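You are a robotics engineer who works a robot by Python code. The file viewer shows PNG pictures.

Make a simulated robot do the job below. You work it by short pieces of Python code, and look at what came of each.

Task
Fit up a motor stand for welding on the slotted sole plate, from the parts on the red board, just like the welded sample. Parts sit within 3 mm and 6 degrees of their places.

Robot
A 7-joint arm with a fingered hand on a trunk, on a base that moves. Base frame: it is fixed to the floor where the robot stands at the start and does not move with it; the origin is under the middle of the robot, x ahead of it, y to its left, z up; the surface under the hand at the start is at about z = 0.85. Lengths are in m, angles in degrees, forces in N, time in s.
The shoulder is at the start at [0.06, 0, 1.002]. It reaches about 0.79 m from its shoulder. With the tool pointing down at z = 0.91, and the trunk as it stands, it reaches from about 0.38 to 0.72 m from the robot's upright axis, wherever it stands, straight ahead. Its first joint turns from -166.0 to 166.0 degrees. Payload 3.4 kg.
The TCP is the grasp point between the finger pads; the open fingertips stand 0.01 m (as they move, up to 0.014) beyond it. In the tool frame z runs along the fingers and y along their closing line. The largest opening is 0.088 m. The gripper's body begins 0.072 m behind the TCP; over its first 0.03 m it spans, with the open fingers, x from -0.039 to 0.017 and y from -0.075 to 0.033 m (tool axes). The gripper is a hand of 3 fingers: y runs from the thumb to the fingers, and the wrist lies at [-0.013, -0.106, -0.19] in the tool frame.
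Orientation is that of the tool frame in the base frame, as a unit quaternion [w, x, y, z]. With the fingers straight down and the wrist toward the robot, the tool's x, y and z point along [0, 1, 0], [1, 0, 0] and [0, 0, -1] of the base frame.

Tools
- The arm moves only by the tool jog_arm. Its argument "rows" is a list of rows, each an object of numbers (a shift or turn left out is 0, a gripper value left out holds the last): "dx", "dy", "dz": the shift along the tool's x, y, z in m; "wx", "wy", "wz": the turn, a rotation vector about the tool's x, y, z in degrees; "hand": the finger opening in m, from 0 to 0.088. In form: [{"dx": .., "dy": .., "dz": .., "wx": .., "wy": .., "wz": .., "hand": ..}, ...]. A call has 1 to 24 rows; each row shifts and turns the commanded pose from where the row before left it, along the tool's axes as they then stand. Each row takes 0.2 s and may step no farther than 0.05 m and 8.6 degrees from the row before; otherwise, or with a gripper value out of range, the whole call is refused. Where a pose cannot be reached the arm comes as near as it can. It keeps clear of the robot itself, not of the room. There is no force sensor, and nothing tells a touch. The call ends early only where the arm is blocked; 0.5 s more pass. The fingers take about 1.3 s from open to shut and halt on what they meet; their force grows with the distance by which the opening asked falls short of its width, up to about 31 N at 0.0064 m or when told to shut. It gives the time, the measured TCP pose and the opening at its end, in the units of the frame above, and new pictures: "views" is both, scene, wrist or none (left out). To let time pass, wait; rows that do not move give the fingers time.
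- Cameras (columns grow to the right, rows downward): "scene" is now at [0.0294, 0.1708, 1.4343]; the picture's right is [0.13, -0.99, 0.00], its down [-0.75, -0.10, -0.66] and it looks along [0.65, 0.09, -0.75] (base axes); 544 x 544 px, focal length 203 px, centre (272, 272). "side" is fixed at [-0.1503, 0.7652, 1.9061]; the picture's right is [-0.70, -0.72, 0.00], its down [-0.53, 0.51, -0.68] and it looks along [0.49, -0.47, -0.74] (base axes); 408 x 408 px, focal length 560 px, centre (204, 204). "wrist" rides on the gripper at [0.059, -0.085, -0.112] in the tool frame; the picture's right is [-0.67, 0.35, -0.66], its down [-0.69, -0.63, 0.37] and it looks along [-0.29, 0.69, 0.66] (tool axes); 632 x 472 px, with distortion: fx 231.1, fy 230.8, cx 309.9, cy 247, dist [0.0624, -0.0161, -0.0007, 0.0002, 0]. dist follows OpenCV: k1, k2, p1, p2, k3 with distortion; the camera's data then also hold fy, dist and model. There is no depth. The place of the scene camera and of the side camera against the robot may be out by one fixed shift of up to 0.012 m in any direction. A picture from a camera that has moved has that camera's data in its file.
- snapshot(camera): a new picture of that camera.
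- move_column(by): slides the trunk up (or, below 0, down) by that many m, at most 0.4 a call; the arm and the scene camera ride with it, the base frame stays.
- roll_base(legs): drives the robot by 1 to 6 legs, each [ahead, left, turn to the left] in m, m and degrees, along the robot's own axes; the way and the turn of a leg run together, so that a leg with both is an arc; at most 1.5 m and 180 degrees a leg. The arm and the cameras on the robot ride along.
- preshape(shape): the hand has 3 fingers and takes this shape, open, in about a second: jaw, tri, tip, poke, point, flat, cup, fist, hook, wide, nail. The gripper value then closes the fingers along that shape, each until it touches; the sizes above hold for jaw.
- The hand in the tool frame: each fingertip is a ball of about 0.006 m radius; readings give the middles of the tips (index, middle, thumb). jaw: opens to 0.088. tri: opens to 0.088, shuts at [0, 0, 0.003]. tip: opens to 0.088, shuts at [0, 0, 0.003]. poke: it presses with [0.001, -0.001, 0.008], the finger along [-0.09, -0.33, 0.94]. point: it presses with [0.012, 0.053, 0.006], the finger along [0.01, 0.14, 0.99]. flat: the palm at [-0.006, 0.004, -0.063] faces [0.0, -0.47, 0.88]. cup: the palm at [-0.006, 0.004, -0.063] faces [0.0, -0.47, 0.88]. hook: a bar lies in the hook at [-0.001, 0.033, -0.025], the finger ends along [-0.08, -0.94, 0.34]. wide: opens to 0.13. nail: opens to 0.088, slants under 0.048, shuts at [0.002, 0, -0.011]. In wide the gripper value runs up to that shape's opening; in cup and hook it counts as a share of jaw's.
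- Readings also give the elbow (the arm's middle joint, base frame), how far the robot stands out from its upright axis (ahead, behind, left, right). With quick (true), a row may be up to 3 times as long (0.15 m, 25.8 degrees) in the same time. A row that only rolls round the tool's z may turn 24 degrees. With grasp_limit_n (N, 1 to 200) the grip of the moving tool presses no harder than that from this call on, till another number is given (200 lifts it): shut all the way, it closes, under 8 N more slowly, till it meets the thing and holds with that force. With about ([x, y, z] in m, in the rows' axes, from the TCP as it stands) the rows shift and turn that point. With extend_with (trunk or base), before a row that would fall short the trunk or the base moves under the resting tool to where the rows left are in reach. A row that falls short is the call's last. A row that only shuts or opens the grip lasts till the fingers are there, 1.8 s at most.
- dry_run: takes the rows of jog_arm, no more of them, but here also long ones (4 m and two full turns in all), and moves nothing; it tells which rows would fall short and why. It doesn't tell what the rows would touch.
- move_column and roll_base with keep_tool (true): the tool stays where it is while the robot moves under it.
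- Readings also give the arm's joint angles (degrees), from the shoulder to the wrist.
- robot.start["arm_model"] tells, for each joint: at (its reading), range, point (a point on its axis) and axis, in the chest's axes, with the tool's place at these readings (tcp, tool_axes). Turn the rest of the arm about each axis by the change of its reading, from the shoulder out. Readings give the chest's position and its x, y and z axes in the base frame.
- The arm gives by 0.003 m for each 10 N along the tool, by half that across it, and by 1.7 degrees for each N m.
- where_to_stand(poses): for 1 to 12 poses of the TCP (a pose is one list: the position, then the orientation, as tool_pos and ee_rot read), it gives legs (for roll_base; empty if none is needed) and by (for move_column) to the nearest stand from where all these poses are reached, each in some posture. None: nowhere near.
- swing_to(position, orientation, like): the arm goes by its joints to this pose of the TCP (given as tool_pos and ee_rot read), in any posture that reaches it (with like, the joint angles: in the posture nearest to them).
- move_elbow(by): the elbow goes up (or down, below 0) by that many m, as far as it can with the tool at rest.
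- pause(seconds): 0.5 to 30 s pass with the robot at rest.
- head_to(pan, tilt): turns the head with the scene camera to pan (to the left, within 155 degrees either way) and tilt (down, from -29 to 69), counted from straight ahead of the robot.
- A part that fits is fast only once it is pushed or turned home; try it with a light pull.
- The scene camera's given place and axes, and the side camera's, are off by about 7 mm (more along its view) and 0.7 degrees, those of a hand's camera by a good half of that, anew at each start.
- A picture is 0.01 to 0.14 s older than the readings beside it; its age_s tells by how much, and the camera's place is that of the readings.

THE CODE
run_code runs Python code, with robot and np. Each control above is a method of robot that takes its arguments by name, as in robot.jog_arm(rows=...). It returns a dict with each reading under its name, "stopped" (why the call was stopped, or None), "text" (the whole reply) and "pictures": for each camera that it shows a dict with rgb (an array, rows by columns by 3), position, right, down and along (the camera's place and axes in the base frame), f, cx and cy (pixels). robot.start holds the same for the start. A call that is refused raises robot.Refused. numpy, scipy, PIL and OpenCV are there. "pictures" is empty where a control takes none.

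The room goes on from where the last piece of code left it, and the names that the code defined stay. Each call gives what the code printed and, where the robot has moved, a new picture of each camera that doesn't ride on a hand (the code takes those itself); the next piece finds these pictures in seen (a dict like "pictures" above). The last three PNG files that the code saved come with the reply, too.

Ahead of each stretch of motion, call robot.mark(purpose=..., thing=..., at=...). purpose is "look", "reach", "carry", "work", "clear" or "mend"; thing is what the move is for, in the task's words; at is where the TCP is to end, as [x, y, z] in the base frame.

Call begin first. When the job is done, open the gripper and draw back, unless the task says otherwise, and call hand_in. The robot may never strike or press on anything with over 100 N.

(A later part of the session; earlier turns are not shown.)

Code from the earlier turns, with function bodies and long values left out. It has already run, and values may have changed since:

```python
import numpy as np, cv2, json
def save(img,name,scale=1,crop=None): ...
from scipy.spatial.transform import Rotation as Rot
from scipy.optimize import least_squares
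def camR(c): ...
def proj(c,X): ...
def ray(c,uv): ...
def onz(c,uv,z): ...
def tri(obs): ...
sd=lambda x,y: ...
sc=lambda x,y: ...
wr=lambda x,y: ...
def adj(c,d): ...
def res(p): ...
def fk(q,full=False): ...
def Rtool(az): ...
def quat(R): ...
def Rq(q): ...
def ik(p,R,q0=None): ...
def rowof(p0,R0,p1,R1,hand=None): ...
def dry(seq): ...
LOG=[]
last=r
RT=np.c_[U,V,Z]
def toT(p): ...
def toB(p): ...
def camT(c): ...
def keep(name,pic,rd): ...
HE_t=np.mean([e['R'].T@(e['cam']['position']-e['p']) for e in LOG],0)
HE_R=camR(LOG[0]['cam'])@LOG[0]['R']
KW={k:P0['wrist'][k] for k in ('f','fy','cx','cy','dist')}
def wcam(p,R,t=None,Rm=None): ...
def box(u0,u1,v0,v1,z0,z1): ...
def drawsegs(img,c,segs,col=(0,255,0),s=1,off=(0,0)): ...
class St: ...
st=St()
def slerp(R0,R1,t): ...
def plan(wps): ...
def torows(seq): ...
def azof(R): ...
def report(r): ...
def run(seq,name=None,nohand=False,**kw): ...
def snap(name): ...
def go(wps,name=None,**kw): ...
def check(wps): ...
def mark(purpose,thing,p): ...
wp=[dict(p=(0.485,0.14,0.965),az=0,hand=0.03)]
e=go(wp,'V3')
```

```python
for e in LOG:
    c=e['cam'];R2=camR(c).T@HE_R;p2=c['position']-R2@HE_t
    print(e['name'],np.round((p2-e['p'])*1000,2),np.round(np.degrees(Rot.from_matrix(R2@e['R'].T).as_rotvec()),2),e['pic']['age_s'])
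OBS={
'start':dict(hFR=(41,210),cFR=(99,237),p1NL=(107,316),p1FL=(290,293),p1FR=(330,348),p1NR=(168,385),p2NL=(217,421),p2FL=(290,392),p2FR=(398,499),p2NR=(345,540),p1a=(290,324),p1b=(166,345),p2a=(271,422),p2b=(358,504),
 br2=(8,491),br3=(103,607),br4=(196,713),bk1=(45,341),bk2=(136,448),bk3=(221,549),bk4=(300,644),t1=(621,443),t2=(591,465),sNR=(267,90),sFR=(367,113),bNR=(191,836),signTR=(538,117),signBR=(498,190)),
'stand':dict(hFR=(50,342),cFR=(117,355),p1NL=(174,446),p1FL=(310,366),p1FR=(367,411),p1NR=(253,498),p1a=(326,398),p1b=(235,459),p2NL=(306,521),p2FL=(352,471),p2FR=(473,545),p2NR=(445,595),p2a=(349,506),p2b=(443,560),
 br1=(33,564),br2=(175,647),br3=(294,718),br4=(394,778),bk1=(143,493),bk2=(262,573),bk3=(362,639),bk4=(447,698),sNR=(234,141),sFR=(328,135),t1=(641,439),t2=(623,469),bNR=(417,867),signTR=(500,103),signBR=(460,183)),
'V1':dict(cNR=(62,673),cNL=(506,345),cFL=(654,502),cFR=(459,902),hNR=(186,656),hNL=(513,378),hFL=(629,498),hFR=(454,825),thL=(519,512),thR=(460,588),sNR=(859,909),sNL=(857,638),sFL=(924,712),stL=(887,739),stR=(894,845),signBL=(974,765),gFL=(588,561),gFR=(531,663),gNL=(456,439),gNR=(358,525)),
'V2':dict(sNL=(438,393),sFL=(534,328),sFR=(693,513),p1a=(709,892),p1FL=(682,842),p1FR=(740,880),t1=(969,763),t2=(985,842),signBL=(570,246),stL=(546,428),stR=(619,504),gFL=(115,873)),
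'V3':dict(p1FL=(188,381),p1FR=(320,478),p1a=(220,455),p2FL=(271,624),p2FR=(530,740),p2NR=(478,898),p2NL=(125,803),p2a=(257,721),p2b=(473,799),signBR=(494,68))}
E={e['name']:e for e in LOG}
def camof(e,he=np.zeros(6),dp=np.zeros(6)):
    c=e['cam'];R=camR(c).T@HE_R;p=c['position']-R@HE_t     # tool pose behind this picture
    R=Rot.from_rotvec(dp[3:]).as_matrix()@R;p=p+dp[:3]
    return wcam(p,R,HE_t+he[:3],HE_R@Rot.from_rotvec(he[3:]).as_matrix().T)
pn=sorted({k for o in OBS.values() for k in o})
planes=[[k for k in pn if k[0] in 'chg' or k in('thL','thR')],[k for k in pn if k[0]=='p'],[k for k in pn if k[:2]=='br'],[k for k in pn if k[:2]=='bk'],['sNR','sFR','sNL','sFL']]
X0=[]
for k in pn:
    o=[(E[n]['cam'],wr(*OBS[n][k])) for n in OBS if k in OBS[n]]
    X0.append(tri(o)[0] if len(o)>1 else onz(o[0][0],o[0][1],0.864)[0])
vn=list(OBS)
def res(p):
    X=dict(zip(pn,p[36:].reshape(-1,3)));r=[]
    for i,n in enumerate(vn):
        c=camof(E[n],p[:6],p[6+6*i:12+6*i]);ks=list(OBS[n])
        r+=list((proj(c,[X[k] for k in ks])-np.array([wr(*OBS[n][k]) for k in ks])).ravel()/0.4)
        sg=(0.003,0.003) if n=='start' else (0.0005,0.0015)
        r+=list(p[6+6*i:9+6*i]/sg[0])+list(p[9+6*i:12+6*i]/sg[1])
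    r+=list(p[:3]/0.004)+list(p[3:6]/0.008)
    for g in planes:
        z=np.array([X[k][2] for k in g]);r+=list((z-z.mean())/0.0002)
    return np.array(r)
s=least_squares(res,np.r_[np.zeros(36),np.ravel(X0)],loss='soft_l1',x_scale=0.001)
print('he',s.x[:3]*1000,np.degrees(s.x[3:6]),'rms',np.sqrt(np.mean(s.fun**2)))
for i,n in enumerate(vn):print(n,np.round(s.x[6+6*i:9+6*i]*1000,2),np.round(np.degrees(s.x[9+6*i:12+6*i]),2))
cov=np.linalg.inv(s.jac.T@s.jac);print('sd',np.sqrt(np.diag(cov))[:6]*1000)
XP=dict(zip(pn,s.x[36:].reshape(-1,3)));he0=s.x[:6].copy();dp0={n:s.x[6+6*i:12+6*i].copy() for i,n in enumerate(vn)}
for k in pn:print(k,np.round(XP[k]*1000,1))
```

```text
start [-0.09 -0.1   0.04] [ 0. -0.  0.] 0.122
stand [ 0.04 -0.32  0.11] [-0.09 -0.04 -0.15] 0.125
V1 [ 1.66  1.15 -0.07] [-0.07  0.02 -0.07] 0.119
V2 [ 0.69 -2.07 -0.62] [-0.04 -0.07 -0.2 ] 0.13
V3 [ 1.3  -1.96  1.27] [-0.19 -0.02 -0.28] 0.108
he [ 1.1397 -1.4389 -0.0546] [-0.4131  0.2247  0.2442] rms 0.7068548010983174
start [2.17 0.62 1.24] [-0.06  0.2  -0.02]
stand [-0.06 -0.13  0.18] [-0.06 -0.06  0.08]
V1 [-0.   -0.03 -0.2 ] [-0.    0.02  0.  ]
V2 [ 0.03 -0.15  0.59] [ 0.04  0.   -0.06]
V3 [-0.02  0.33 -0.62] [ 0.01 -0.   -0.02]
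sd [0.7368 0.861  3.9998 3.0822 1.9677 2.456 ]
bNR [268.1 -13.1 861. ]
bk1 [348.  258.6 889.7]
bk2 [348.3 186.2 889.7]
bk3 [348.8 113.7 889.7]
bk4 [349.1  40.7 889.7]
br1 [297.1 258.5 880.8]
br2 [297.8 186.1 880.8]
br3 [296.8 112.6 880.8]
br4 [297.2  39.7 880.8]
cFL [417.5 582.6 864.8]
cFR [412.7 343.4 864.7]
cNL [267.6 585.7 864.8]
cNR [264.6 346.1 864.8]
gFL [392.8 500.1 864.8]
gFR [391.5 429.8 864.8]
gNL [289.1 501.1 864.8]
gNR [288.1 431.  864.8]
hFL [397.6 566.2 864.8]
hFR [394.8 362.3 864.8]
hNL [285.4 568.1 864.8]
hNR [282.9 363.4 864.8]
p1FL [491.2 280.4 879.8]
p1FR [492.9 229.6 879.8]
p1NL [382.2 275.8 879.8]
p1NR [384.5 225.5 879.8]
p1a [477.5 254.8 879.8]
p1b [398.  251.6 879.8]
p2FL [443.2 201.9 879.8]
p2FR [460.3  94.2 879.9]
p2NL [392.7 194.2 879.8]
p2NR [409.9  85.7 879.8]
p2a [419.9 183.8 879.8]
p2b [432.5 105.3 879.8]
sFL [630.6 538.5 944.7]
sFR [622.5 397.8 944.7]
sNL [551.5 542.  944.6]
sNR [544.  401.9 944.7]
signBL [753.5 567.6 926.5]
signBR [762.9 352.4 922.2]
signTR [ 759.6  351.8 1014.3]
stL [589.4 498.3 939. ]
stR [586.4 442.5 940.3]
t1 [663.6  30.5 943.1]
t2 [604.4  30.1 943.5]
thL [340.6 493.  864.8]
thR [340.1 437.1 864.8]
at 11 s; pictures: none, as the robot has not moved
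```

```python
def toolof(c):
    R=camR(c).T@HE_R;return c['position']-R@HE_t,R
g0=cv2.cvtColor(E['V3']['pic']['rgb'],cv2.COLOR_RGB2GRAY).astype(np.float32)
print(toolof(E['V3']['cam'])[0],st.p,E['V3']['p'])
ims=[]
for i in range(3):
    pic=robot.snapshot(camera='wrist')['pictures']['wrist'];ims.append(pic['rgb'])
    g=cv2.cvtColor(pic['rgb'],cv2.COLOR_RGB2GRAY).astype(np.float32)
    Wm=np.eye(2,3,dtype=np.float32)
    _,Wm=cv2.findTransformECC(g0[150:460,0:270],g[150:460,0:270],Wm,cv2.MOTION_TRANSLATION)
    print(toolof(camT(pic))[0],Wm[:,2],np.std(g-g0),pic['age_s'])
print(np.std(ims[0].astype(float)-ims[1]))
print(st.last['text'])
```

```text
[0.4858 0.136  0.9676] [0.485 0.14  0.965] [0.4845 0.138  0.9663]
[0.4858 0.136  0.9676] [0.0038 0.0016] 1.1106191 0.108
[0.4858 0.136  0.9676] [0.0017 0.0022] 2.2505205 0.108
[0.4858 0.136  0.9676] [0.0029 0.0012] 1.8277572 0.108
2.7054692265861178
clock: 11.2
tool_pos: [0.5037, 0.0079, 0.9663]
ee_rot: [0.0, 0.793, 0.61, -0.001]
finger_gap: 0.0305
shape: jaw
fingertips: [[0.0048, 0.0199, 0.0048], [-0.0081, 0.0212, 0.0027], [-0.0004, -0.022, 0.0018]]
joint angles: [-19.5, 4.2, -31.8, 112.0, 19.1, 29.3, -25.6]
elbow: [0.1416, 0.163, 1.2576]
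joints allow a turn about the tool's z of: [0.0, -120.0]
trunk travel left (down, up): [-0.475, 0.115]
robot x, y, heading: [0.0363, 0.1941, -15.5]
stands out: [0.556, 0.264, 0.281, 0.28]
chest position: [0.0324, 0.1929, 1.0012]
chest axes: [[0.9647, -0.2635, 0.0004], [0.2635, 0.9647, -0.0005], [-0.0002, 0.0006, 1.0]]
head pan, tilt: [7.6, 48.8]
at 11 s; pictures: none, as the robot has not moved
```

```python
r=robot.pause(seconds=0.5);report(r)
pic=robot.snapshot(camera='wrist')['pictures']['wrist']
g=cv2.cvtColor(pic['rgb'],cv2.COLOR_RGB2GRAY).astype(np.float32)
_,Wm=cv2.findTransformECC(g0[150:460,0:270],g[150:460,0:270],np.eye(2,3,dtype=np.float32),cv2.MOTION_TRANSLATION)
print(toolof(camT(pic))[0],Wm[:,2]);print(r['text'])
```

```text
t 11.7 meas [0.4844 0.1382 0.9663] meas-cmd mm [-0.6 -1.8  1.3] rot [-0.09  0.07  0.14] gap 0.0305 q [-19.5, 4.2, -31.8, 112.1, 19.1, 29.3, -25.6] chest z 1.0012 stopped None
[0.4857 0.1361 0.9676] [1.0272 0.2672]
clock: 11.7
tool_pos: [0.5037, 0.0081, 0.9663]
ee_rot: [0.0, 0.793, 0.61, -0.001]
finger_gap: 0.0305
shape: jaw
fingertips: [[0.0048, 0.0199, 0.0048], [-0.0081, 0.0212, 0.0027], [-0.0004, -0.022, 0.0018]]
joint angles: [-19.5, 4.2, -31.8, 112.1, 19.1, 29.3, -25.6]
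elbow: [0.1416, 0.163, 1.2576]
trunk travel left (down, up): [-0.475, 0.115]
robot x, y, heading: [0.0363, 0.1941, -15.5]
stands out: [0.556, 0.264, 0.281, 0.28]
chest position: [0.0324, 0.1928, 1.0012]
chest axes: [[0.9647, -0.2635, 0.0004], [0.2635, 0.9647, -0.0005], [-0.0002, 0.0005, 1.0]]
head pan, tilt: [7.6, 48.8]
at 12 s; pictures: scene, side
```

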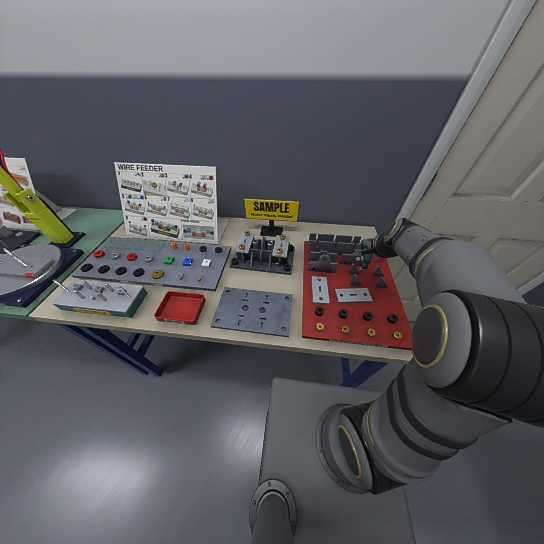

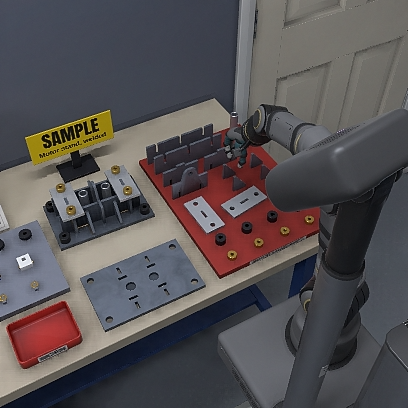

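```python
st.last=r
e=snap('V3b');E['V3b']=e
HE_t_nom=np.array([0.0595,-0.0852,-0.1118])
def rect(e_or_img,c,o,a,b,ra,rb,res=0.2,grid=10,gain=1.0):
    """picture laid on the plane o+a*s+b*t; s to the right, t upward; ranges in mm"""
    img=e_or_img['pic']['rgb'] if isinstance(e_or_img,dict) else e_or_img
    s_=np.arange(ra[0],ra[1],res);t_=np.arange(rb[1],rb[0],-res);SS,TT=np.meshgrid(s_,t_)
    X=np.array(o)+SS.reshape(-1,1)*np.array(a)/1000+TT.reshape(-1,1)*np.array(b)/1000
    uv=proj(c,X).reshape(SS.shape+(2,)).astype(np.float32)
    dd=(X-c['position'])@camR(c).T;bad=((dd[:,2]<0.01)|(np.hypot(dd[:,0],dd[:,1])>1.8*dd[:,2])).reshape(SS.shape);uv[bad]=-10
    out=cv2.remap(img,uv[...,0],uv[...,1],cv2.INTER_CUBIC)
    if gain!=1: out=(255*(out/255.)**(1/gain)).astype(np.uint8)
    if grid:
        for x in np.arange(np.ceil(ra[0]/grid)*grid,ra[1],grid):
            for y in np.arange(np.ceil(rb[0]/grid)*grid,rb[1],grid):
                cv2.drawMarker(out,(int(round((x-ra[0])/res)),int(round((rb[1]-y)/res))),(0,255,0),cv2.MARKER_CROSS,5)
            cv2.putText(out,'%d'%x,(int((x-ra[0])/res)-8,12),0,0.4,(255,255,0))
        for y in np.arange(np.ceil(rb[0]/grid)*grid,rb[1],grid): cv2.putText(out,'%d'%y,(0,int((rb[1]-y)/res)+4),0,0.4,(255,255,0))
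    return out
CAM={n:camof(E[n],he0,dp0[n]) for n in vn}
so=np.mean([XP[k] for k in('hFL','hFR','hNL','hNR')],0)
dv=XP['hFL']+XP['hNL']-XP['hFR']-XP['hNR'];dv/=np.linalg.norm(dv);du=np.cross(dv,[0,0,1]);print(so,np.degrees(np.arctan2(du[1],du[0])))
save(rect(E['V1'],CAM['V1'],so,-dv,du,(-130,130),(-85,85),0.2),'a.png')
o=[]
for uu,vv in [(0.5275,0.25)]:
    save(rect(E['V3'],CAM['V3'],(uu,vv,0.873),(0,-1,0),(0,0,1),(-70,70),(-15,85),0.15,gain=1.5),'b.png')
save(np.vstack([rect(E['V3'],CAM['V3'],(0.576,0.2,0.873),(0,-1,0),(0,0,1),(-120,130),(-15,65),0.2,gain=1.5),rect(E['V3'],CAM['V3'],(0.631,0.2,0.873),(0,-1,0),(0,0,1),(-120,130),(-15,65),0.2,gain=1.5),rect(E['V3'],CAM['V3'],(0.474,0.2,0.873),(0,-1,0),(0,0,1),(-60,190),(-15,55),0.2,gain=1.5)]),'c.png')
```

```text
[0.3402 0.465  0.8648] -0.7458746419073535
at 12 s; pictures: a.png, b.png, c.png
```

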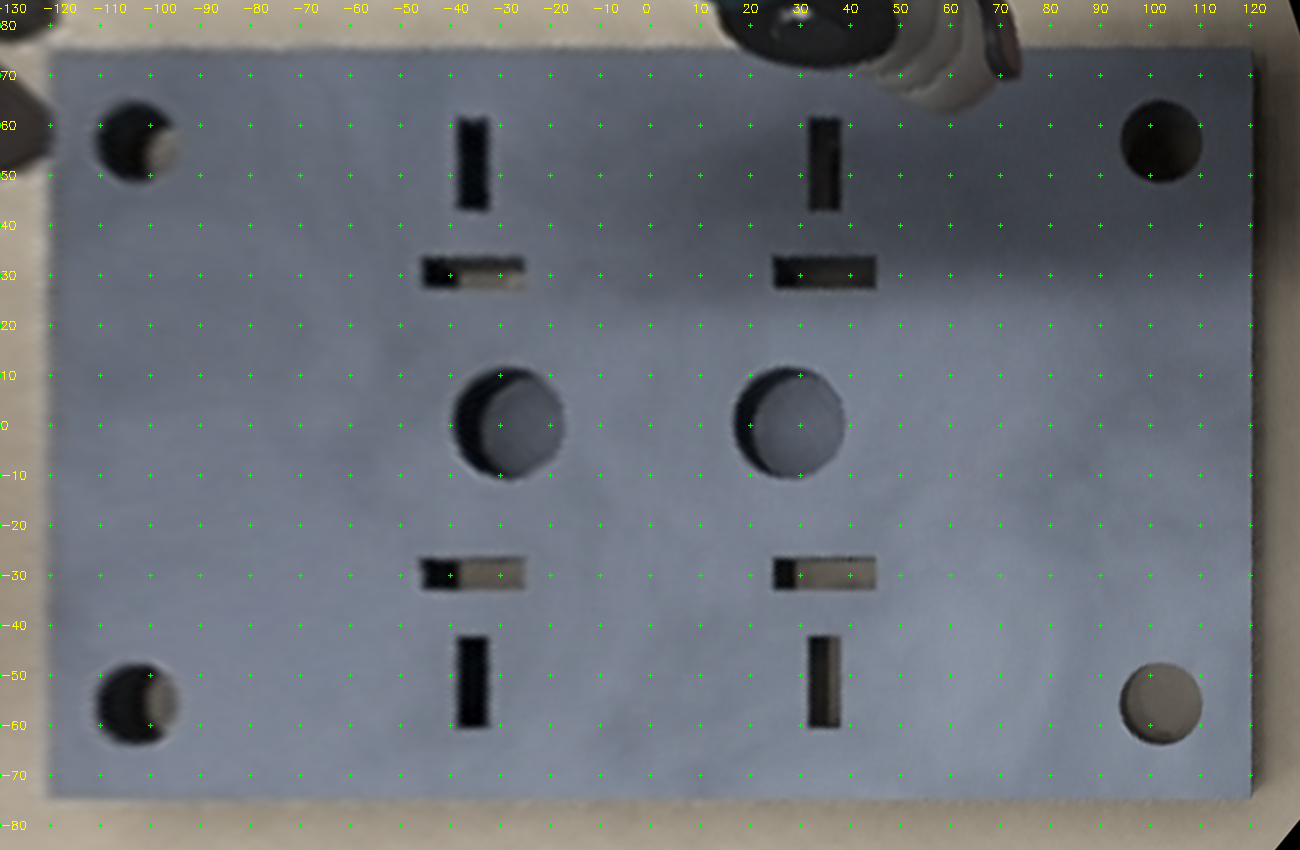

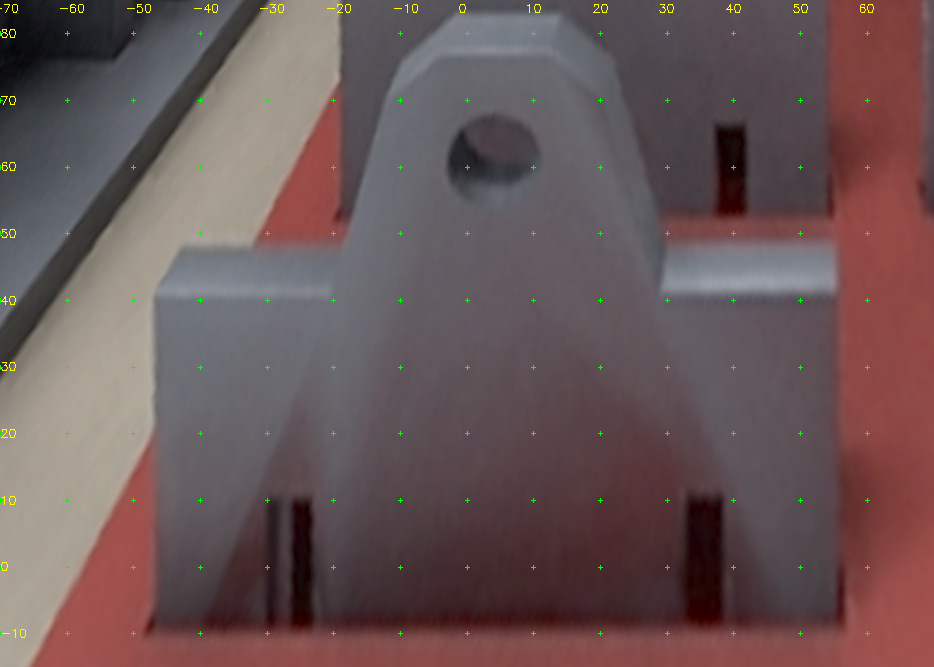

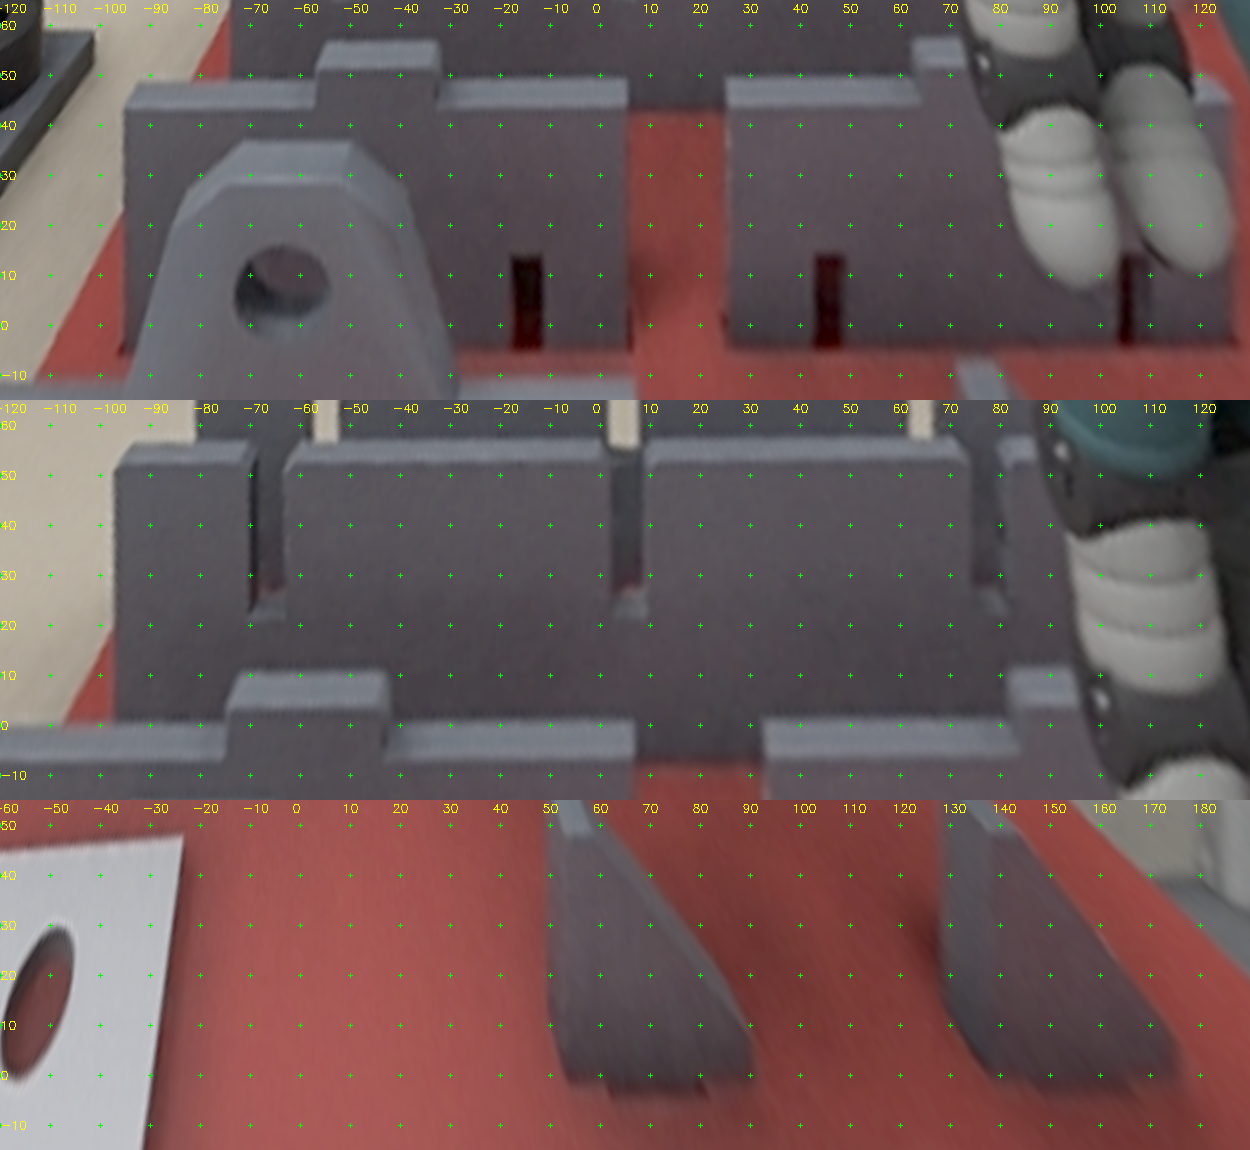

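```python
src=r'''
import numpy as np, cv2
from scipy.spatial.transform import Rotation as Rot
from scipy.ndimage import map_coordinates
class PD(dict):
    rec=None
    def __getitem__(s,k):
        if s.rec is not None: s.rec.add(k)
        return dict.get(s,k,0.0)
P=PD()
def circ(x,y,d,n=24):
    a=np.arange(n)*2*np.pi/n;return (np.c_[x+d/2*np.cos(a),y+d/2*np.sin(a)],True)
def rct(x,y,a,b): return (np.array([[x-a/2,y-b/2],[x+a/2,y-b/2],[x+a/2,y+b/2],[x-a/2,y+b/2]]),False)
def poly(l): return (np.array(l,float),False)
def sym(half): return poly(list(half)+[(-y,z) for y,z in half[::-1]])
SG=[(1,1),(1,-1),(-1,1),(-1,-1)]
# a prism: (axis, lo, hi, loops); axis z: loops in (x,y); axis x: loops in (y,z)
def sh_sole():
    L=[rct(0,0,P['so.W'],P['so.L'])]+[circ(a*P['so.hu'],b*P['so.hv'],P['so.hd']) for a,b in SG]
    L+=[rct(a*P['so.wu'],b*P['so.wv'],P['so.sw'],P['so.wl']) for a,b in SG]+[rct(a*P['so.gu'],b*P['so.gv'],P['so.gl'],P['so.sw']) for a,b in SG]
    L+=[circ(0,b*P['so.tv'],P['so.td']) for b in(1,-1)]
    return [('z',-P['so.t'],0,L)]+[('z',-P['so.t'],-P['so.tz'],[circ(0,b*P['so.tv'],P['so.td'])],'top') for b in(1,-1)]
def sh_gus():
    a,b,h,tw,td,c=P['g.a'],P['g.b'],P['g.h'],P['g.tw']/2,P['g.td'],P['g.tc']
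    return [('x',-P['t']/2,P['t']/2,[poly([(a,h),(a-P['g.top'],h),(-b,P['g.toe']),(-b,0),(-tw,0),(-tw,-td+P['g.tcz']),(-tw+c,-td),(tw-c,-td),(tw,-td+P['g.tcz']),(tw,0),(a-P['g.ch'],0),(a,P['g.ch'])])])]
def sh_web():
    L,h,w,d,s,tv,tw,td,c,cz,sc=P['w.L']/2,P['w.h'],P['w.sw']/2,P['w.sd'],P['w.s'],P['so.wv'],P['w.tw']/2,P['w.td'],P['w.tc'],P['w.tcz'],P['w.sc']
    return [('x',-P['t']/2,P['t']/2,[sym([(w,h-d),(w,h-sc),(w+sc,h),(s-w-sc,h),(s-w,h-sc),(s-w,h-d),(s+w,h-d),(s+w,h-sc),(s+w+sc,h),(L,h),(L,0),(tv+tw,0),(tv+tw,-td+cz),(tv+tw-c,-td),(tv-tw+c,-td),(tv-tw,-td+cz),(tv-tw,0)])])]
def ribfoot():
    L,h,w,d,s,c=P['r.L']/2,P['r.h'],P['r.sw']/2,P['r.sd'],P['so.wu'],P['r.sc']
    return [(L,h),(L,0),(s+w+c,0),(s+w,c),(s+w,d),(s-w,d),(s-w,c),(s-w-c,0)]
def sh_rib():
    h,tw,th,c=P['r.h'],P['r.tw']/2,P['r.th'],P['r.tc']
    return [('x',-P['t']/2,P['t']/2,[sym([(tw-c,h+th),(tw,h+th-c),(tw,h)]+ribfoot())])]
def sh_lug():
    h=P['r.h']
    return [('x',-P['t']/2,P['t']/2,[sym([(P['l.a'],h+P['l.h']),(P['l.b'],h+P['l.h2']),(P['l.c'],h)]+ribfoot()),circ(0,h+P['l.hz'],P['l.hd'])])]
def sh_pad():
    return [('z',0,P['p.t'],[rct(0,0,P['p.L'],P['p.W']),rct(0,0,P['p.sl'],P['p.sw'])]+[circ(a*P['p.hu'],0,P['p.hd']) for a in(1,-1)])]
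def sh_tube(): return [('z',0,P['tu.h'],[circ(0,0,P['tu.d']),circ(0,0,P['tu.di'])])]
def sh_blk(): return [('z',0,P['bk.h'],[circ(0,0,P['bk.d']),circ(0,0,P['bk.di'])]),('z',-P['bk.sh'],0,[circ(0,0,P['bk.sd'])])]
def sh_brs(): return [('z',0,P['br.h'],[circ(0,0,P['br.d']),circ(0,0,P['br.di'])]),('z',-P['br.sh'],0,[circ(0,0,P['br.sd'])])]
def sh_board(): return [('z',-P['bo.t'],0,[rct(0,0,P['bo.W'],P['bo.L'])])]
SH=dict(sole=sh_sole,gus=sh_gus,web=sh_web,rib=sh_rib,lug=sh_lug,pad=sh_pad,tube=sh_tube,blk=sh_blk,brs=sh_brs,board=sh_board)
INST={}   # name -> (kind, parent, extra offset function)
def rv(v):
    v=np.radians(v);t=np.linalg.norm(v)
    if t<1e-12: return np.eye(3)
    k=v/t;K=np.array([[0,-k[2],k[1]],[k[2],0,-k[0]],[-k[1],k[0],0]]);return np.eye(3)+np.sin(t)*K+(1-np.cos(t))*K@K
def local(n):
    t=np.array([P[n+'.x'],P[n+'.y'],P[n+'.z']]);f=INST[n][2]
    if f: t=t+np.array(f())
    return t,rv([P[n+'.rx'],P[n+'.ry'],0])@rv([0,0,P[n+'.a']])
FLIP=np.array([[0,1,0],[1,0,0],[0,0,-1.]])   # tool axes for az 0; the 'hand' frame is the tool frame turned upright
def toolpose(e):
    n=e['name'];return e['p0']+np.array([P[n+'.x'],P[n+'.y'],P[n+'.z']]),rv([P[n+'.rx'],P[n+'.ry'],P[n+'.a']])@e['R0']
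def pose(n,e=None):
    t,R=local(n);par=INST[n][1]
    if par is None: return t,R
    if par=='hand':
        tp,Rp=toolpose(e);Rp=Rp@FLIP.T
    else: tp,Rp=pose(par,e)
    return tp+Rp@t,Rp@R
G={}
def campose(e):
    if 'fixed' in e:
        n=e['name'];c=e['fixed'];return c[0]+np.array([P[n+'.x'],P[n+'.y'],P[n+'.z']]),c[1]@rv([P[n+'.rx'],P[n+'.ry'],P[n+'.a']]).T
    p,R=toolpose(e)
    return p+R@(G['t']+np.array([P['he.x'],P['he.y'],P['he.z']])),G['R']@rv([P['he.rx'],P['he.ry'],P['he.a']]).T@R.T
def pix(e,p):
    K=e.get('K',G['K']);x=p[:,0]/p[:,2];y=p[:,1]/p[:,2];k1,k2,p1,p2,k3=K['dist'];r2=x*x+y*y
    if 'K' in e: df=dx=dy=dk=0
    else: df,dx,dy,dk=P['K.f'],P['K.cx'],P['K.cy'],P['K.k1']/100
    f=1+(k1+dk)*r2+k2*r2*r2
    x,y=x*f+2*p1*x*y+p2*(r2+2*x*x),y*f+p1*(r2+2*y*y)+2*p2*x*y
    return np.stack([(K['f']+df)*x+K['cx']+dx,(K['fy']+df)*y+K['cy']+dy],1)
def wpix(e,X):
    c,R=campose(e);return pix(e,(np.atleast_2d(X)-c)@R.T)
def lift(ax,l,h):
    h=np.full(len(l),h);return np.c_[l,h] if ax=='z' else np.c_[h,l]
def edges(kind,cl):
    A=[];B=[];T=[]
    for pr in SH[kind]():
        ax,lo,hi,loops=pr[:4]
        for li,(l,sm) in enumerate(loops):
            for h in ((hi,) if len(pr)>4 else (lo,hi)):
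                a=lift(ax,l,h);A.append(a);B.append(np.roll(a,-1,0));T+=[(2 if sm else 0)+(1 if (h==lo and ax=='z') else 0)]*len(a)
            if len(pr)>4: continue
            if not sm: A.append(lift(ax,l,lo));B.append(lift(ax,l,hi));T+=[4]*len(l)
            elif li==0:
                c=l.mean(0);r=np.linalg.norm(l[0]-c);d=cl[:2]-c;D=np.linalg.norm(d);b=np.arccos(min(r/D,1));a0=np.arctan2(d[1],d[0])
                q=c+r*np.array([[np.cos(a0+b),np.sin(a0+b)],[np.cos(a0-b),np.sin(a0-b)]]);A.append(lift(ax,q,lo));B.append(lift(ax,q,hi));T+=[5]*2
    return np.vstack(A),np.vstack(B),np.array(T)
def hidden(kind,cl,X,eps=0.35):
    out=np.zeros(len(X),bool);d=cl-X;d/=np.linalg.norm(d,axis=1)[:,None];D=np.linalg.norm(cl-X,axis=1)
    for pr in SH[kind]():
        ax,lo,hi,loops=pr[:4];k=2 if ax=='z' else 0;o=[0,1] if ax=='z' else [1,2]
        dk=np.where(np.abs(d[:,k])<1e-9,1e-9,d[:,k]);ta=(lo+0.02-X[:,k])/dk;tb=(hi-0.02-X[:,k])/dk
        t0=np.maximum(np.minimum(ta,tb),eps);t1=np.minimum(np.maximum(ta,tb),D)
        a=X[:,o]+d[:,o]*t0[:,None];b=X[:,o]+d[:,o]*t1[:,None];mn=loops[0][0].min(0);mx=loops[0][0].max(0)
        idx=np.nonzero((t1>t0)&~out&(np.maximum(a,b)>mn).all(1)&(np.minimum(a,b)<mx).all(1))[0]
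        if not len(idx): continue
        a=a[idx,None];b=b[idx,None];p=np.vstack([l for l,_ in loops])[None];q=np.vstack([np.roll(l,-1,0) for l,_ in loops])[None]
        cr=lambda u,v:u[...,0]*v[...,1]-u[...,1]*v[...,0]
        x=((cr(b-a,p-a)*cr(b-a,q-a)<0)&(cr(q-p,a-p)*cr(q-p,b-p)<0)).any(1)
        dy=q[...,1]-p[...,1];dy=np.where(dy==0,1e-12,dy)
        ins=(((p[...,1]>a[...,1])!=(q[...,1]>a[...,1]))&(a[...,0]<p[...,0]+(a[...,1]-p[...,1])*(q[...,0]-p[...,0])/dy)).sum(1)%2==1
        out[idx]|=x|ins
    return out
def handmask(e,grow=0):
    if 'fixed' in e: return e.get('mask',np.zeros(e['img'].shape[:2],np.uint8))
    m=np.zeros(e['img'].shape[:2],np.uint8)
    cv2.fillPoly(m,[np.array([(384,197),(402,191),(440,196),(480,207),(540,233),(585,250),(631,220),(631,471),(548,471),(538,420),(490,375),(438,302),(400,325),(364,342),(352,350),(330,340),(321,318),(334,298),(342,272),(366,248),(388,234)],np.int32)],1)
    p,R=toolpose(e);uv=wpix(e,p+(e['tips']*1000)@R.T)
    L=lambda a,b,w:cv2.line(m,tuple(int(x) for x in a),tuple(int(x) for x in b),1,int(w))
    L(uv[0],(347,225),27);L((347,225),(392,211),31);L(uv[1],(358,246),27);L((358,246),(392,232),28)
    L(uv[2],(uv[2][0]*.6+342*.4,uv[2][1]*.6+325*.4+3),32);L((uv[2][0]*.6+342*.4,uv[2][1]*.6+325*.4+3),(342,325),42)
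    if 'mask' in e: m|=e['mask']
    if grow: m=cv2.dilate(m,np.ones((2*grow+1,)*2,np.uint8))
    return m
def samples(e,names=None,step=2.5,endpx=1.3):
    c,Rc=campose(e);sc=e['scene'];ps={n:pose(n,e) for n in sc};m=handmask(e,1);H,W=m.shape;out={}
    for n in (names or sc):
        if n not in ps: continue
        t,R=ps[n];cl=R.T@(c-t);A,B,T=edges(INST[n][0],cl)
        a=(t+A@R.T-c)@Rc.T;b=(t+B@R.T-c)@Rc.T
        ln=np.linalg.norm(a/np.linalg.norm(a,axis=1)[:,None]-b/np.linalg.norm(b,axis=1)[:,None],axis=1)*e.get('K',G['K'])['f']*1.1
        I=[];S=[]
        for i,l in enumerate(ln):
            if T[i] in(2,3):
                k=max(1,int(round(l/step)));s=(np.arange(k)+.5)/k
                if l<step/1.6 and i%2: continue
            else:
                if l<2*endpx+0.3: continue
                k=max(1,int((l-2*endpx)/step)+1);s=(endpx+(np.arange(k)+.5)/k*(l-2*endpx))/l
            I+=[i]*k;S+=list(s)
        I=np.array(I,int);S=np.array(S)
        if not len(I): continue
        pc=a[I]+(b[I]-a[I])*S[:,None];ok=(pc[:,2]>15)&(np.hypot(pc[:,0],pc[:,1])<1.72*pc[:,2]);I,S,pc=I[ok],S[ok],pc[ok]
        if not len(I): continue
        uv=pix(e,pc);ok=(uv[:,0]>3)&(uv[:,0]<W-4)&(uv[:,1]>3)&(uv[:,1]<H-4);I,S,pc,uv=I[ok],S[ok],pc[ok],uv[ok]
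        ok=m[np.round(uv[:,1]).astype(int),np.round(uv[:,0]).astype(int)]==0;I,S,pc,uv=I[ok],S[ok],pc[ok],uv[ok]
        X=pc@Rc+c;ok=np.ones(len(X),bool)
        for o in sc:
            to,Ro=ps[o];j=np.nonzero(ok)[0]
            if len(j): ok[j]&=~hidden(INST[o][0],Ro.T@(c-to),(X[j]-to)@Ro)
        I,S,pc,uv=I[ok],S[ok],pc[ok],uv[ok]
        if not len(I): continue
        dd=b[I]-a[I];tg=pix(e,pc+dd/np.linalg.norm(dd,axis=1)[:,None]*0.05)-uv;tg/=np.linalg.norm(tg,axis=1)[:,None]+1e-12
        out[n]=dict(I=I,S=S,uv=uv,tg=tg,nr=np.c_[-tg[:,1],tg[:,0]],T=T[I],L=A[I]+(B[I]-A[I])*S[:,None])
    return out
def search(e,s,rng,thr=2.0):
    if 'sm' not in e: e['sm']=cv2.GaussianBlur(e['img'].astype(np.float32),(0,0),0.55)
    d=np.arange(-rng-0.75,rng+0.76,0.25);pr=0
    for k in(-0.8,0,0.8):
        q=(s['uv'][:,None]+s['nr'][:,None]*d[None,:,None]+k*s['tg'][:,None]).astype(np.float32)
        pr=pr+cv2.remap(e['sm'],q[...,0],q[...,1],cv2.INTER_CUBIC,borderMode=cv2.BORDER_REPLICATE)/3
    g=np.sqrt(((pr[:,4:]-pr[:,:-4])**2).mean(2));d=d[2:-2]
    mx=(g[:,1:-1]>=g[:,:-2])&(g[:,1:-1]>g[:,2:]);sc=np.where(mx,np.sqrt(g[:,1:-1])*np.exp(-0.5*(d[1:-1]/(0.6*rng))**2),0)
    j=sc.argmax(1)+1;r=np.arange(len(j));a,b,c=g[r,j-1],g[r,j],g[r,j+1]
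    off=d[j]+0.25*np.clip(0.5*(a-c)/np.minimum(a-2*b+c,-1e-9),-1,1)
    w=np.where((sc.max(1)>0)&(b>thr),np.minimum(1,b/10),0)
    return off,w
def fit(pics,free,names=None,rngs=(3,2,1.5,1.5),sig=0.35,verbose=True,extra=None,skipT=(),step=2.5,filt=None):
    """free: {param:(prior mean or None, sd)}"""
    keys=list(free);ix={k:i for i,k in enumerate(keys)};mu=np.array([P[k] if free[k][0] is None else free[k][0] for k in keys]);sd=np.array([free[k][1] for k in keys],float)
    for rng in rngs:
        Js=[];rs=[];ws=[];tags=[]
        for e in pics:
            for n,s in samples(e,names,step).items():
                off,w=search(e,s,rng)
                for T in skipT: w=w*(s['T']!=T)
                if filt: w=w*filt(e,n,s)
                ok=w>0
                if not ok.any(): continue
                I,S,nr=s['I'][ok],s['S'][ok],s['nr'][ok]
                def parts(which,old=None):
                    o=dict(old or {})
                    if 'c' in which: o['c']=campose(e)
                    if 'p' in which: o['p']=pose(n,e)
                    if 's' in which:
                        t,R=o['p'];A,B,_=edges(INST[n][0],R.T@(o['c'][0]-t));o['s']=A[I]+(B[I]-A[I])*S[:,None]
                    return o
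                def val(o): return (pix(e,(o['p'][0]+o['s']@o['p'][1].T-o['c'][0])@o['c'][1].T)*nr).sum(1)
                dep={};o={}
                for wch in 'cps':
                    P.rec=set();o=parts(wch,o)
                    for k in P.rec: dep[k]=dep.get(k,'')+wch
                P.rec=set();v0=val(o)
                for k in P.rec: dep.setdefault(k,'')
                P.rec=None;J=np.zeros((len(I),len(keys)))
                for k,wch in dep.items():
                    if k in ix:
                        x=P[k];P[k]=x+0.01;J[:,ix[k]]=(val(parts(wch,o))-v0)/0.01;P[k]=x
                Js.append(J);rs.append(off[ok]);ws.append(w[ok]*e.get('w',1));tags+=[(e['name'],n)]*int(ok.sum())
        J=np.vstack(Js);r=np.concatenate(rs);w=np.concatenate(ws);x0=np.array([P[k] for k in keys]);dx=np.zeros(len(keys))
        He=0;ge=0
        if extra:
            r0=np.array(extra());Je=np.zeros((len(r0),len(keys)))
            for k in keys:
                x=P[k];P[k]=x+0.01;Je[:,ix[k]]=(np.array(extra())-r0)/0.01;P[k]=x
            He=Je.T@Je;ge=-Je.T@r0
        for it in range(8):
            rr=r-J@dx;cc=max(0.3,rng*0.25) if it else rng;W=w/(1+(rr/cc)**2)/sig**2
            Hs=(J*W[:,None]).T@J+np.diag(1/sd**2)+He;dx=np.linalg.solve(Hs,J.T@(W*r)+(mu-x0)/sd**2+ge)
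        for k,v in zip(keys,x0+dx): P[k]=float(v)
    rr=r-J@dx;cov=np.linalg.inv(Hs);G['sd']=dict(zip(keys,np.sqrt(np.diag(cov))));G['res']=(tags,rr,w)
    if verbose: print('fit n',len(r),'median |r| %.3f'%np.median(np.abs(rr)),'inl %.2f'%np.mean(np.abs(rr)<0.5),'last step %.3f'%np.abs(dx).max())
def show(keys): print('  '.join('%s=%.2f(%.2f)'%(k,P[k],G['sd'].get(k,0)) for k in keys))
def overlay(e,crop=None,s=2,names=None,gain=1.4,dots=True,mask=False):
    img=e['img'];H,W=img.shape[:2];x0,y0,x1,y1=[int(v) for v in (crop or (0,0,W,H))];x0=max(x0,0);y0=max(y0,0)
    im=cv2.resize((255*(np.clip(img[y0:y1,x0:x1],0,255)/255.)**(1/gain)).astype(np.uint8),None,fx=s,fy=s,interpolation=cv2.INTER_CUBIC)
    if dots:
        for n,q in samples(e,names,step=max(1.0,6/s),endpx=0.2).items():
            col=(0,255,255) if INST[n][1]=='hand' else (0,255,0)
            for u in (q['uv']-[x0,y0]+.5)*s-.5: cv2.circle(im,(int(round(u[0]*16)),int(round(u[1]*16))),10 if s>3 else 6,col,-1,cv2.LINE_AA,4)
    if mask:
        m=cv2.resize(handmask(e)[y0:y1,x0:x1],None,fx=s,fy=s,interpolation=cv2.INTER_NEAREST);cv2.drawContours(im,cv2.findContours(m,cv2.RETR_LIST,cv2.CHAIN_APPROX_NONE)[0],-1,(255,255,0),1)
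    return im
'''
open('mf.py','w').write(src);exec(src)
G.update(t=HE_t_nom*1000,R=HE_R,K=KW)
P.update({'t':6,'so.W':150,'so.L':240,'so.hu':56,'so.hv':102,'so.hd':16.6,'so.wu':30,'so.wv':35,'so.sw':6.7,'so.wl':20.7,'so.gu':52,'so.gv':35,'so.gl':18.7,'so.tv':28,'so.td':22.4,'so.t':8,'so.tz':5,
'g.a':19,'g.b':19,'g.h':46,'g.tw':18,'g.td':7,'g.tc':1,'g.tcz':1,'g.top':6,'g.toe':6,'g.ch':4,
'w.L':200,'w.h':60,'w.sw':6.7,'w.sd':30,'w.s':70,'w.tw':20,'w.td':7,'w.tc':1,'w.tcz':1,'w.sc':1,
'r.L':100,'r.h':60,'r.sw':6.7,'r.sd':30,'r.sc':1,'r.tw':24,'r.th':8,'r.tc':1,'l.a':8,'l.h':35,'l.b':16,'l.h2':28,'l.c':24,'l.hz':20,'l.hd':13,
'p.t':8,'p.L':110,'p.W':50,'p.sl':24.8,'p.sw':6.8,'p.hu':40,'p.hd':12.6,'tu.h':80,'tu.d':21,'tu.di':15,'bk.h':14,'bk.d':27,'bk.di':9,'bk.sh':7,'bk.sd':16,'br.h':9,'br.d':22,'br.di':8,'br.sh':7,'br.sd':12,'bo.t':14,'bo.W':440,'bo.L':317})
def prep(e):
    c=e['cam'];R=camR(c).T@HE_R;p=c['position']-R@HE_t_nom
    e['p0']=(p+e['p'])*500;e['R0']=slerp(R,e['R'],0.4);e.setdefault('img',e['pic']['rgb'].astype(np.float32));return e
for n in E: prep(E[n])
he=HE_t+he0[:3]-HE_t_nom
P.update({'he.x':he[0]*1000,'he.y':he[1]*1000,'he.z':he[2]*1000});P['he.rx'],P['he.ry'],P['he.a']=np.degrees(he0[3:])
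def setcam(e,c):
    R=camR(c).T@G['R']@rv([P['he.rx'],P['he.ry'],P['he.a']]).T;p=c['position']*1000-R@(G['t']+np.array([P['he.x'],P['he.y'],P['he.z']]));n=e['name']
    P[n+'.x'],P[n+'.y'],P[n+'.z']=p-e['p0'];P[n+'.rx'],P[n+'.ry'],P[n+'.a']=np.degrees(Rot.from_matrix(R@e['R0'].T).as_rotvec())
for n in vn: setcam(E[n],CAM[n])
setcam(E['V3b'],CAM['V3'])
def camd(e):
    c,R=campose(e);d=dict(e.get('K',KW));d['position']=c/1000;d['right'],d['down'],d['along']=R;return d
# triangulate a few points of the standing plates
def tr(**o):
    X,r=tri([(CAM[n],wr(*uv)) for n,uv in o.items()]);return np.round(X*1000,1),np.abs(r).max()
print('lug hole',tr(V3=(393,328),V2=(826,821),stand=(404,340)))
print('lug TL',tr(V3=(251,247),stand=(340,305),start=(328,245)))
print('lug BL',tr(V3=(233,331),V2=(676,770),stand=(326,341)))
print('lug BR',tr(V3=(434,497),stand=(422,425),start=(389,380)))
print('rib1 TL',tr(V3=(361,217),stand=(388,286),start=(385,243)))
print('webN TL',tr(V3=(444,178),stand=(430,260),start=(435,234)))
print('webF TL',tr(V3=(493,166),stand=(457,248),start=(470,234)))
print('g2 top',tr(V3=(513,619),stand=(461,474),start=(398,416)))
print('g1 top',tr(V3=(568,528),stand=(494,441),start=(449,399),V2=(884,893)))
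print('g4 top',tr(V3=(661,742),stand=(536,542),start=(465,507)))
print('g2 toe',tr(V3=(513,690),stand=(466,524),start=(404,479)))
print('rib2 BL',tr(V3=(517,464),stand=(472,412),start=(448,388)))
```

```text
lug hole (array([522.3, 244. , 941.9]), np.float64(0.7))
lug TL (array([527.3, 296.4, 913.8]), np.float64(1.0))
lug BL (array([522.6, 293.1, 873.3]), np.float64(0.5))
lug BR (array([523.9, 194.7, 873.1]), np.float64(1.1))
rib1 TL (array([573.3, 292.1, 920.1]), np.float64(0.8))
webN TL (array([623.5, 292.3, 930.5]), np.float64(0.7))
webF TL (array([668.2, 292.5, 929.4]), np.float64(0.3))
g2 top (array([477.3, 144.2, 922.3]), np.float64(1.1))
g1 top (array([526.6, 143.9, 921.7]), np.float64(1.0))
g4 top (array([477.4,  59.3, 921.5]), np.float64(0.8))
g2 toe (array([476. , 109.1, 873.5]), np.float64(1.1))
rib2 BL (array([579.7, 174.5, 867.3]), np.float64(1.5))
at 12 s; pictures: none, as the robot has not moved
```

```python
def add(n,kind,par=None,x=0,y=0,z=0,a=0,f=None):
    INST[n]=(kind,par,f);P.update({n+'.x':float(x),n+'.y':float(y),n+'.z':float(z),n+'.a':float(a),n+'.rx':0.,n+'.ry':0.});return n
INST.clear()
add('sole','sole',None,*(so*1000),-0.75)
add('board','board',None,488,145.5,872.5,0)
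BO=[]
def addb(n,kind,u,v,a=0,f=None): BO.append(add(n,kind,'board',u-488,v-145.5,0,a,f))
for n,u,v in [('g1',526.6,127.7),('g2',477.3,128),('g3',526.6,43.3),('g4',477.4,43.3)]: addb(n,'gus',u,v)
P['g.h']=49;P['groove']=12
addb('lug','lug',526,244,f=lambda:(0,0,-P['groove']));addb('r1','rib',576,243,f=lambda:(0,0,-P['groove']));addb('r2','rib',576,125,f=lambda:(0,0,-P['groove']))
addb('wN','web',626,193);addb('wF','web',672,193);P['w.h']=58;P['r.h']=58;P['w.sd']=29;P['r.sd']=29;P['groove']=11
addb('t1','tube',663.6,30.5,f=lambda:(0,0,-P['tu.in']));addb('t2','tube',604.4,30.1,f=lambda:(0,0,-P['tu.in']));P['tu.in']=9
for i in (1,2):
    a,b=XP['p%da'%i]*1000,XP['p%db'%i]*1000;d=a-b if i==1 else b-a;addb('p%d'%i,'pad',*((a+b)/2)[:2],np.degrees(np.arctan2(d[1],d[0])))
P['p.t']=7.3
for i in range(1,5):
    addb('bk%d'%i,'blk',*XP['bk%d'%i][:2]*1000);addb('br%d'%i,'brs',*XP['br%d'%i][:2]*1000)
P['bk.h']=16
def assembly(pre,par):
    L=[];A=lambda n,k,f,a=0:L.append(add(pre+n,k,par,a=a,f=f))
    for n,s_ in(('F',1),('N',-1)):
        A('w'+n,'web',lambda s_=s_:(s_*P['so.wu'],0,0))
        for m,t_ in(('L',1),('R',-1)):
            A('g'+n+m,'gus',lambda s_=s_,t_=t_:(s_*P['so.gu'],t_*P['so.gv'],0),90*s_)
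            A('bk'+n+m,'blk',lambda s_=s_,t_=t_:(s_*P['so.hu'],t_*P['so.hv'],0))
            A('br'+n+m,'brs',lambda s_=s_,t_=t_:(s_*P['p.hu'],t_*P['w.s'],P['r.h']+P['p.t']))
    for m,t_ in(('L',1),('R',-1)):
        A('r'+m,'rib',lambda t_=t_:(0,t_*P['w.s'],0),90);A('p'+m,'pad',lambda t_=t_:(0,t_*P['w.s'],P['r.h']));A('t'+m,'tube',lambda t_=t_:(0,t_*P['so.tv'],-P['so.tz']))
    A('lug','lug',None,90);return L
sm=np.mean([XP[k] for k in('sFL','sFR','sNL','sNR')],0)*1000
add('smp','sole',None,sm[0],sm[1],864.8,-3.1)
SM=['smp']+assembly('S','smp');P['w.h']=P['r.h']=62;P['groove']=14;P['p.t']=8;P['br.h']=9.5
AS=assembly('A','sole')
SCENE=['sole','board']+BO+SM
for n in E: E[n]['scene']=list(SCENE)
import time;t0=time.time()
save(overlay(E['V3b'],(0,0,400,472),3,mask=True),'a.png');save(overlay(E['V2'],(100,120,520,472),3,mask=True),'b.png');save(overlay(E['V1'],(200,240,520,472),4,mask=True),'c.png');print(time.time()-t0)
```

```text
2.002802848815918
at 12 s; pictures: a.png, b.png, c.png
```

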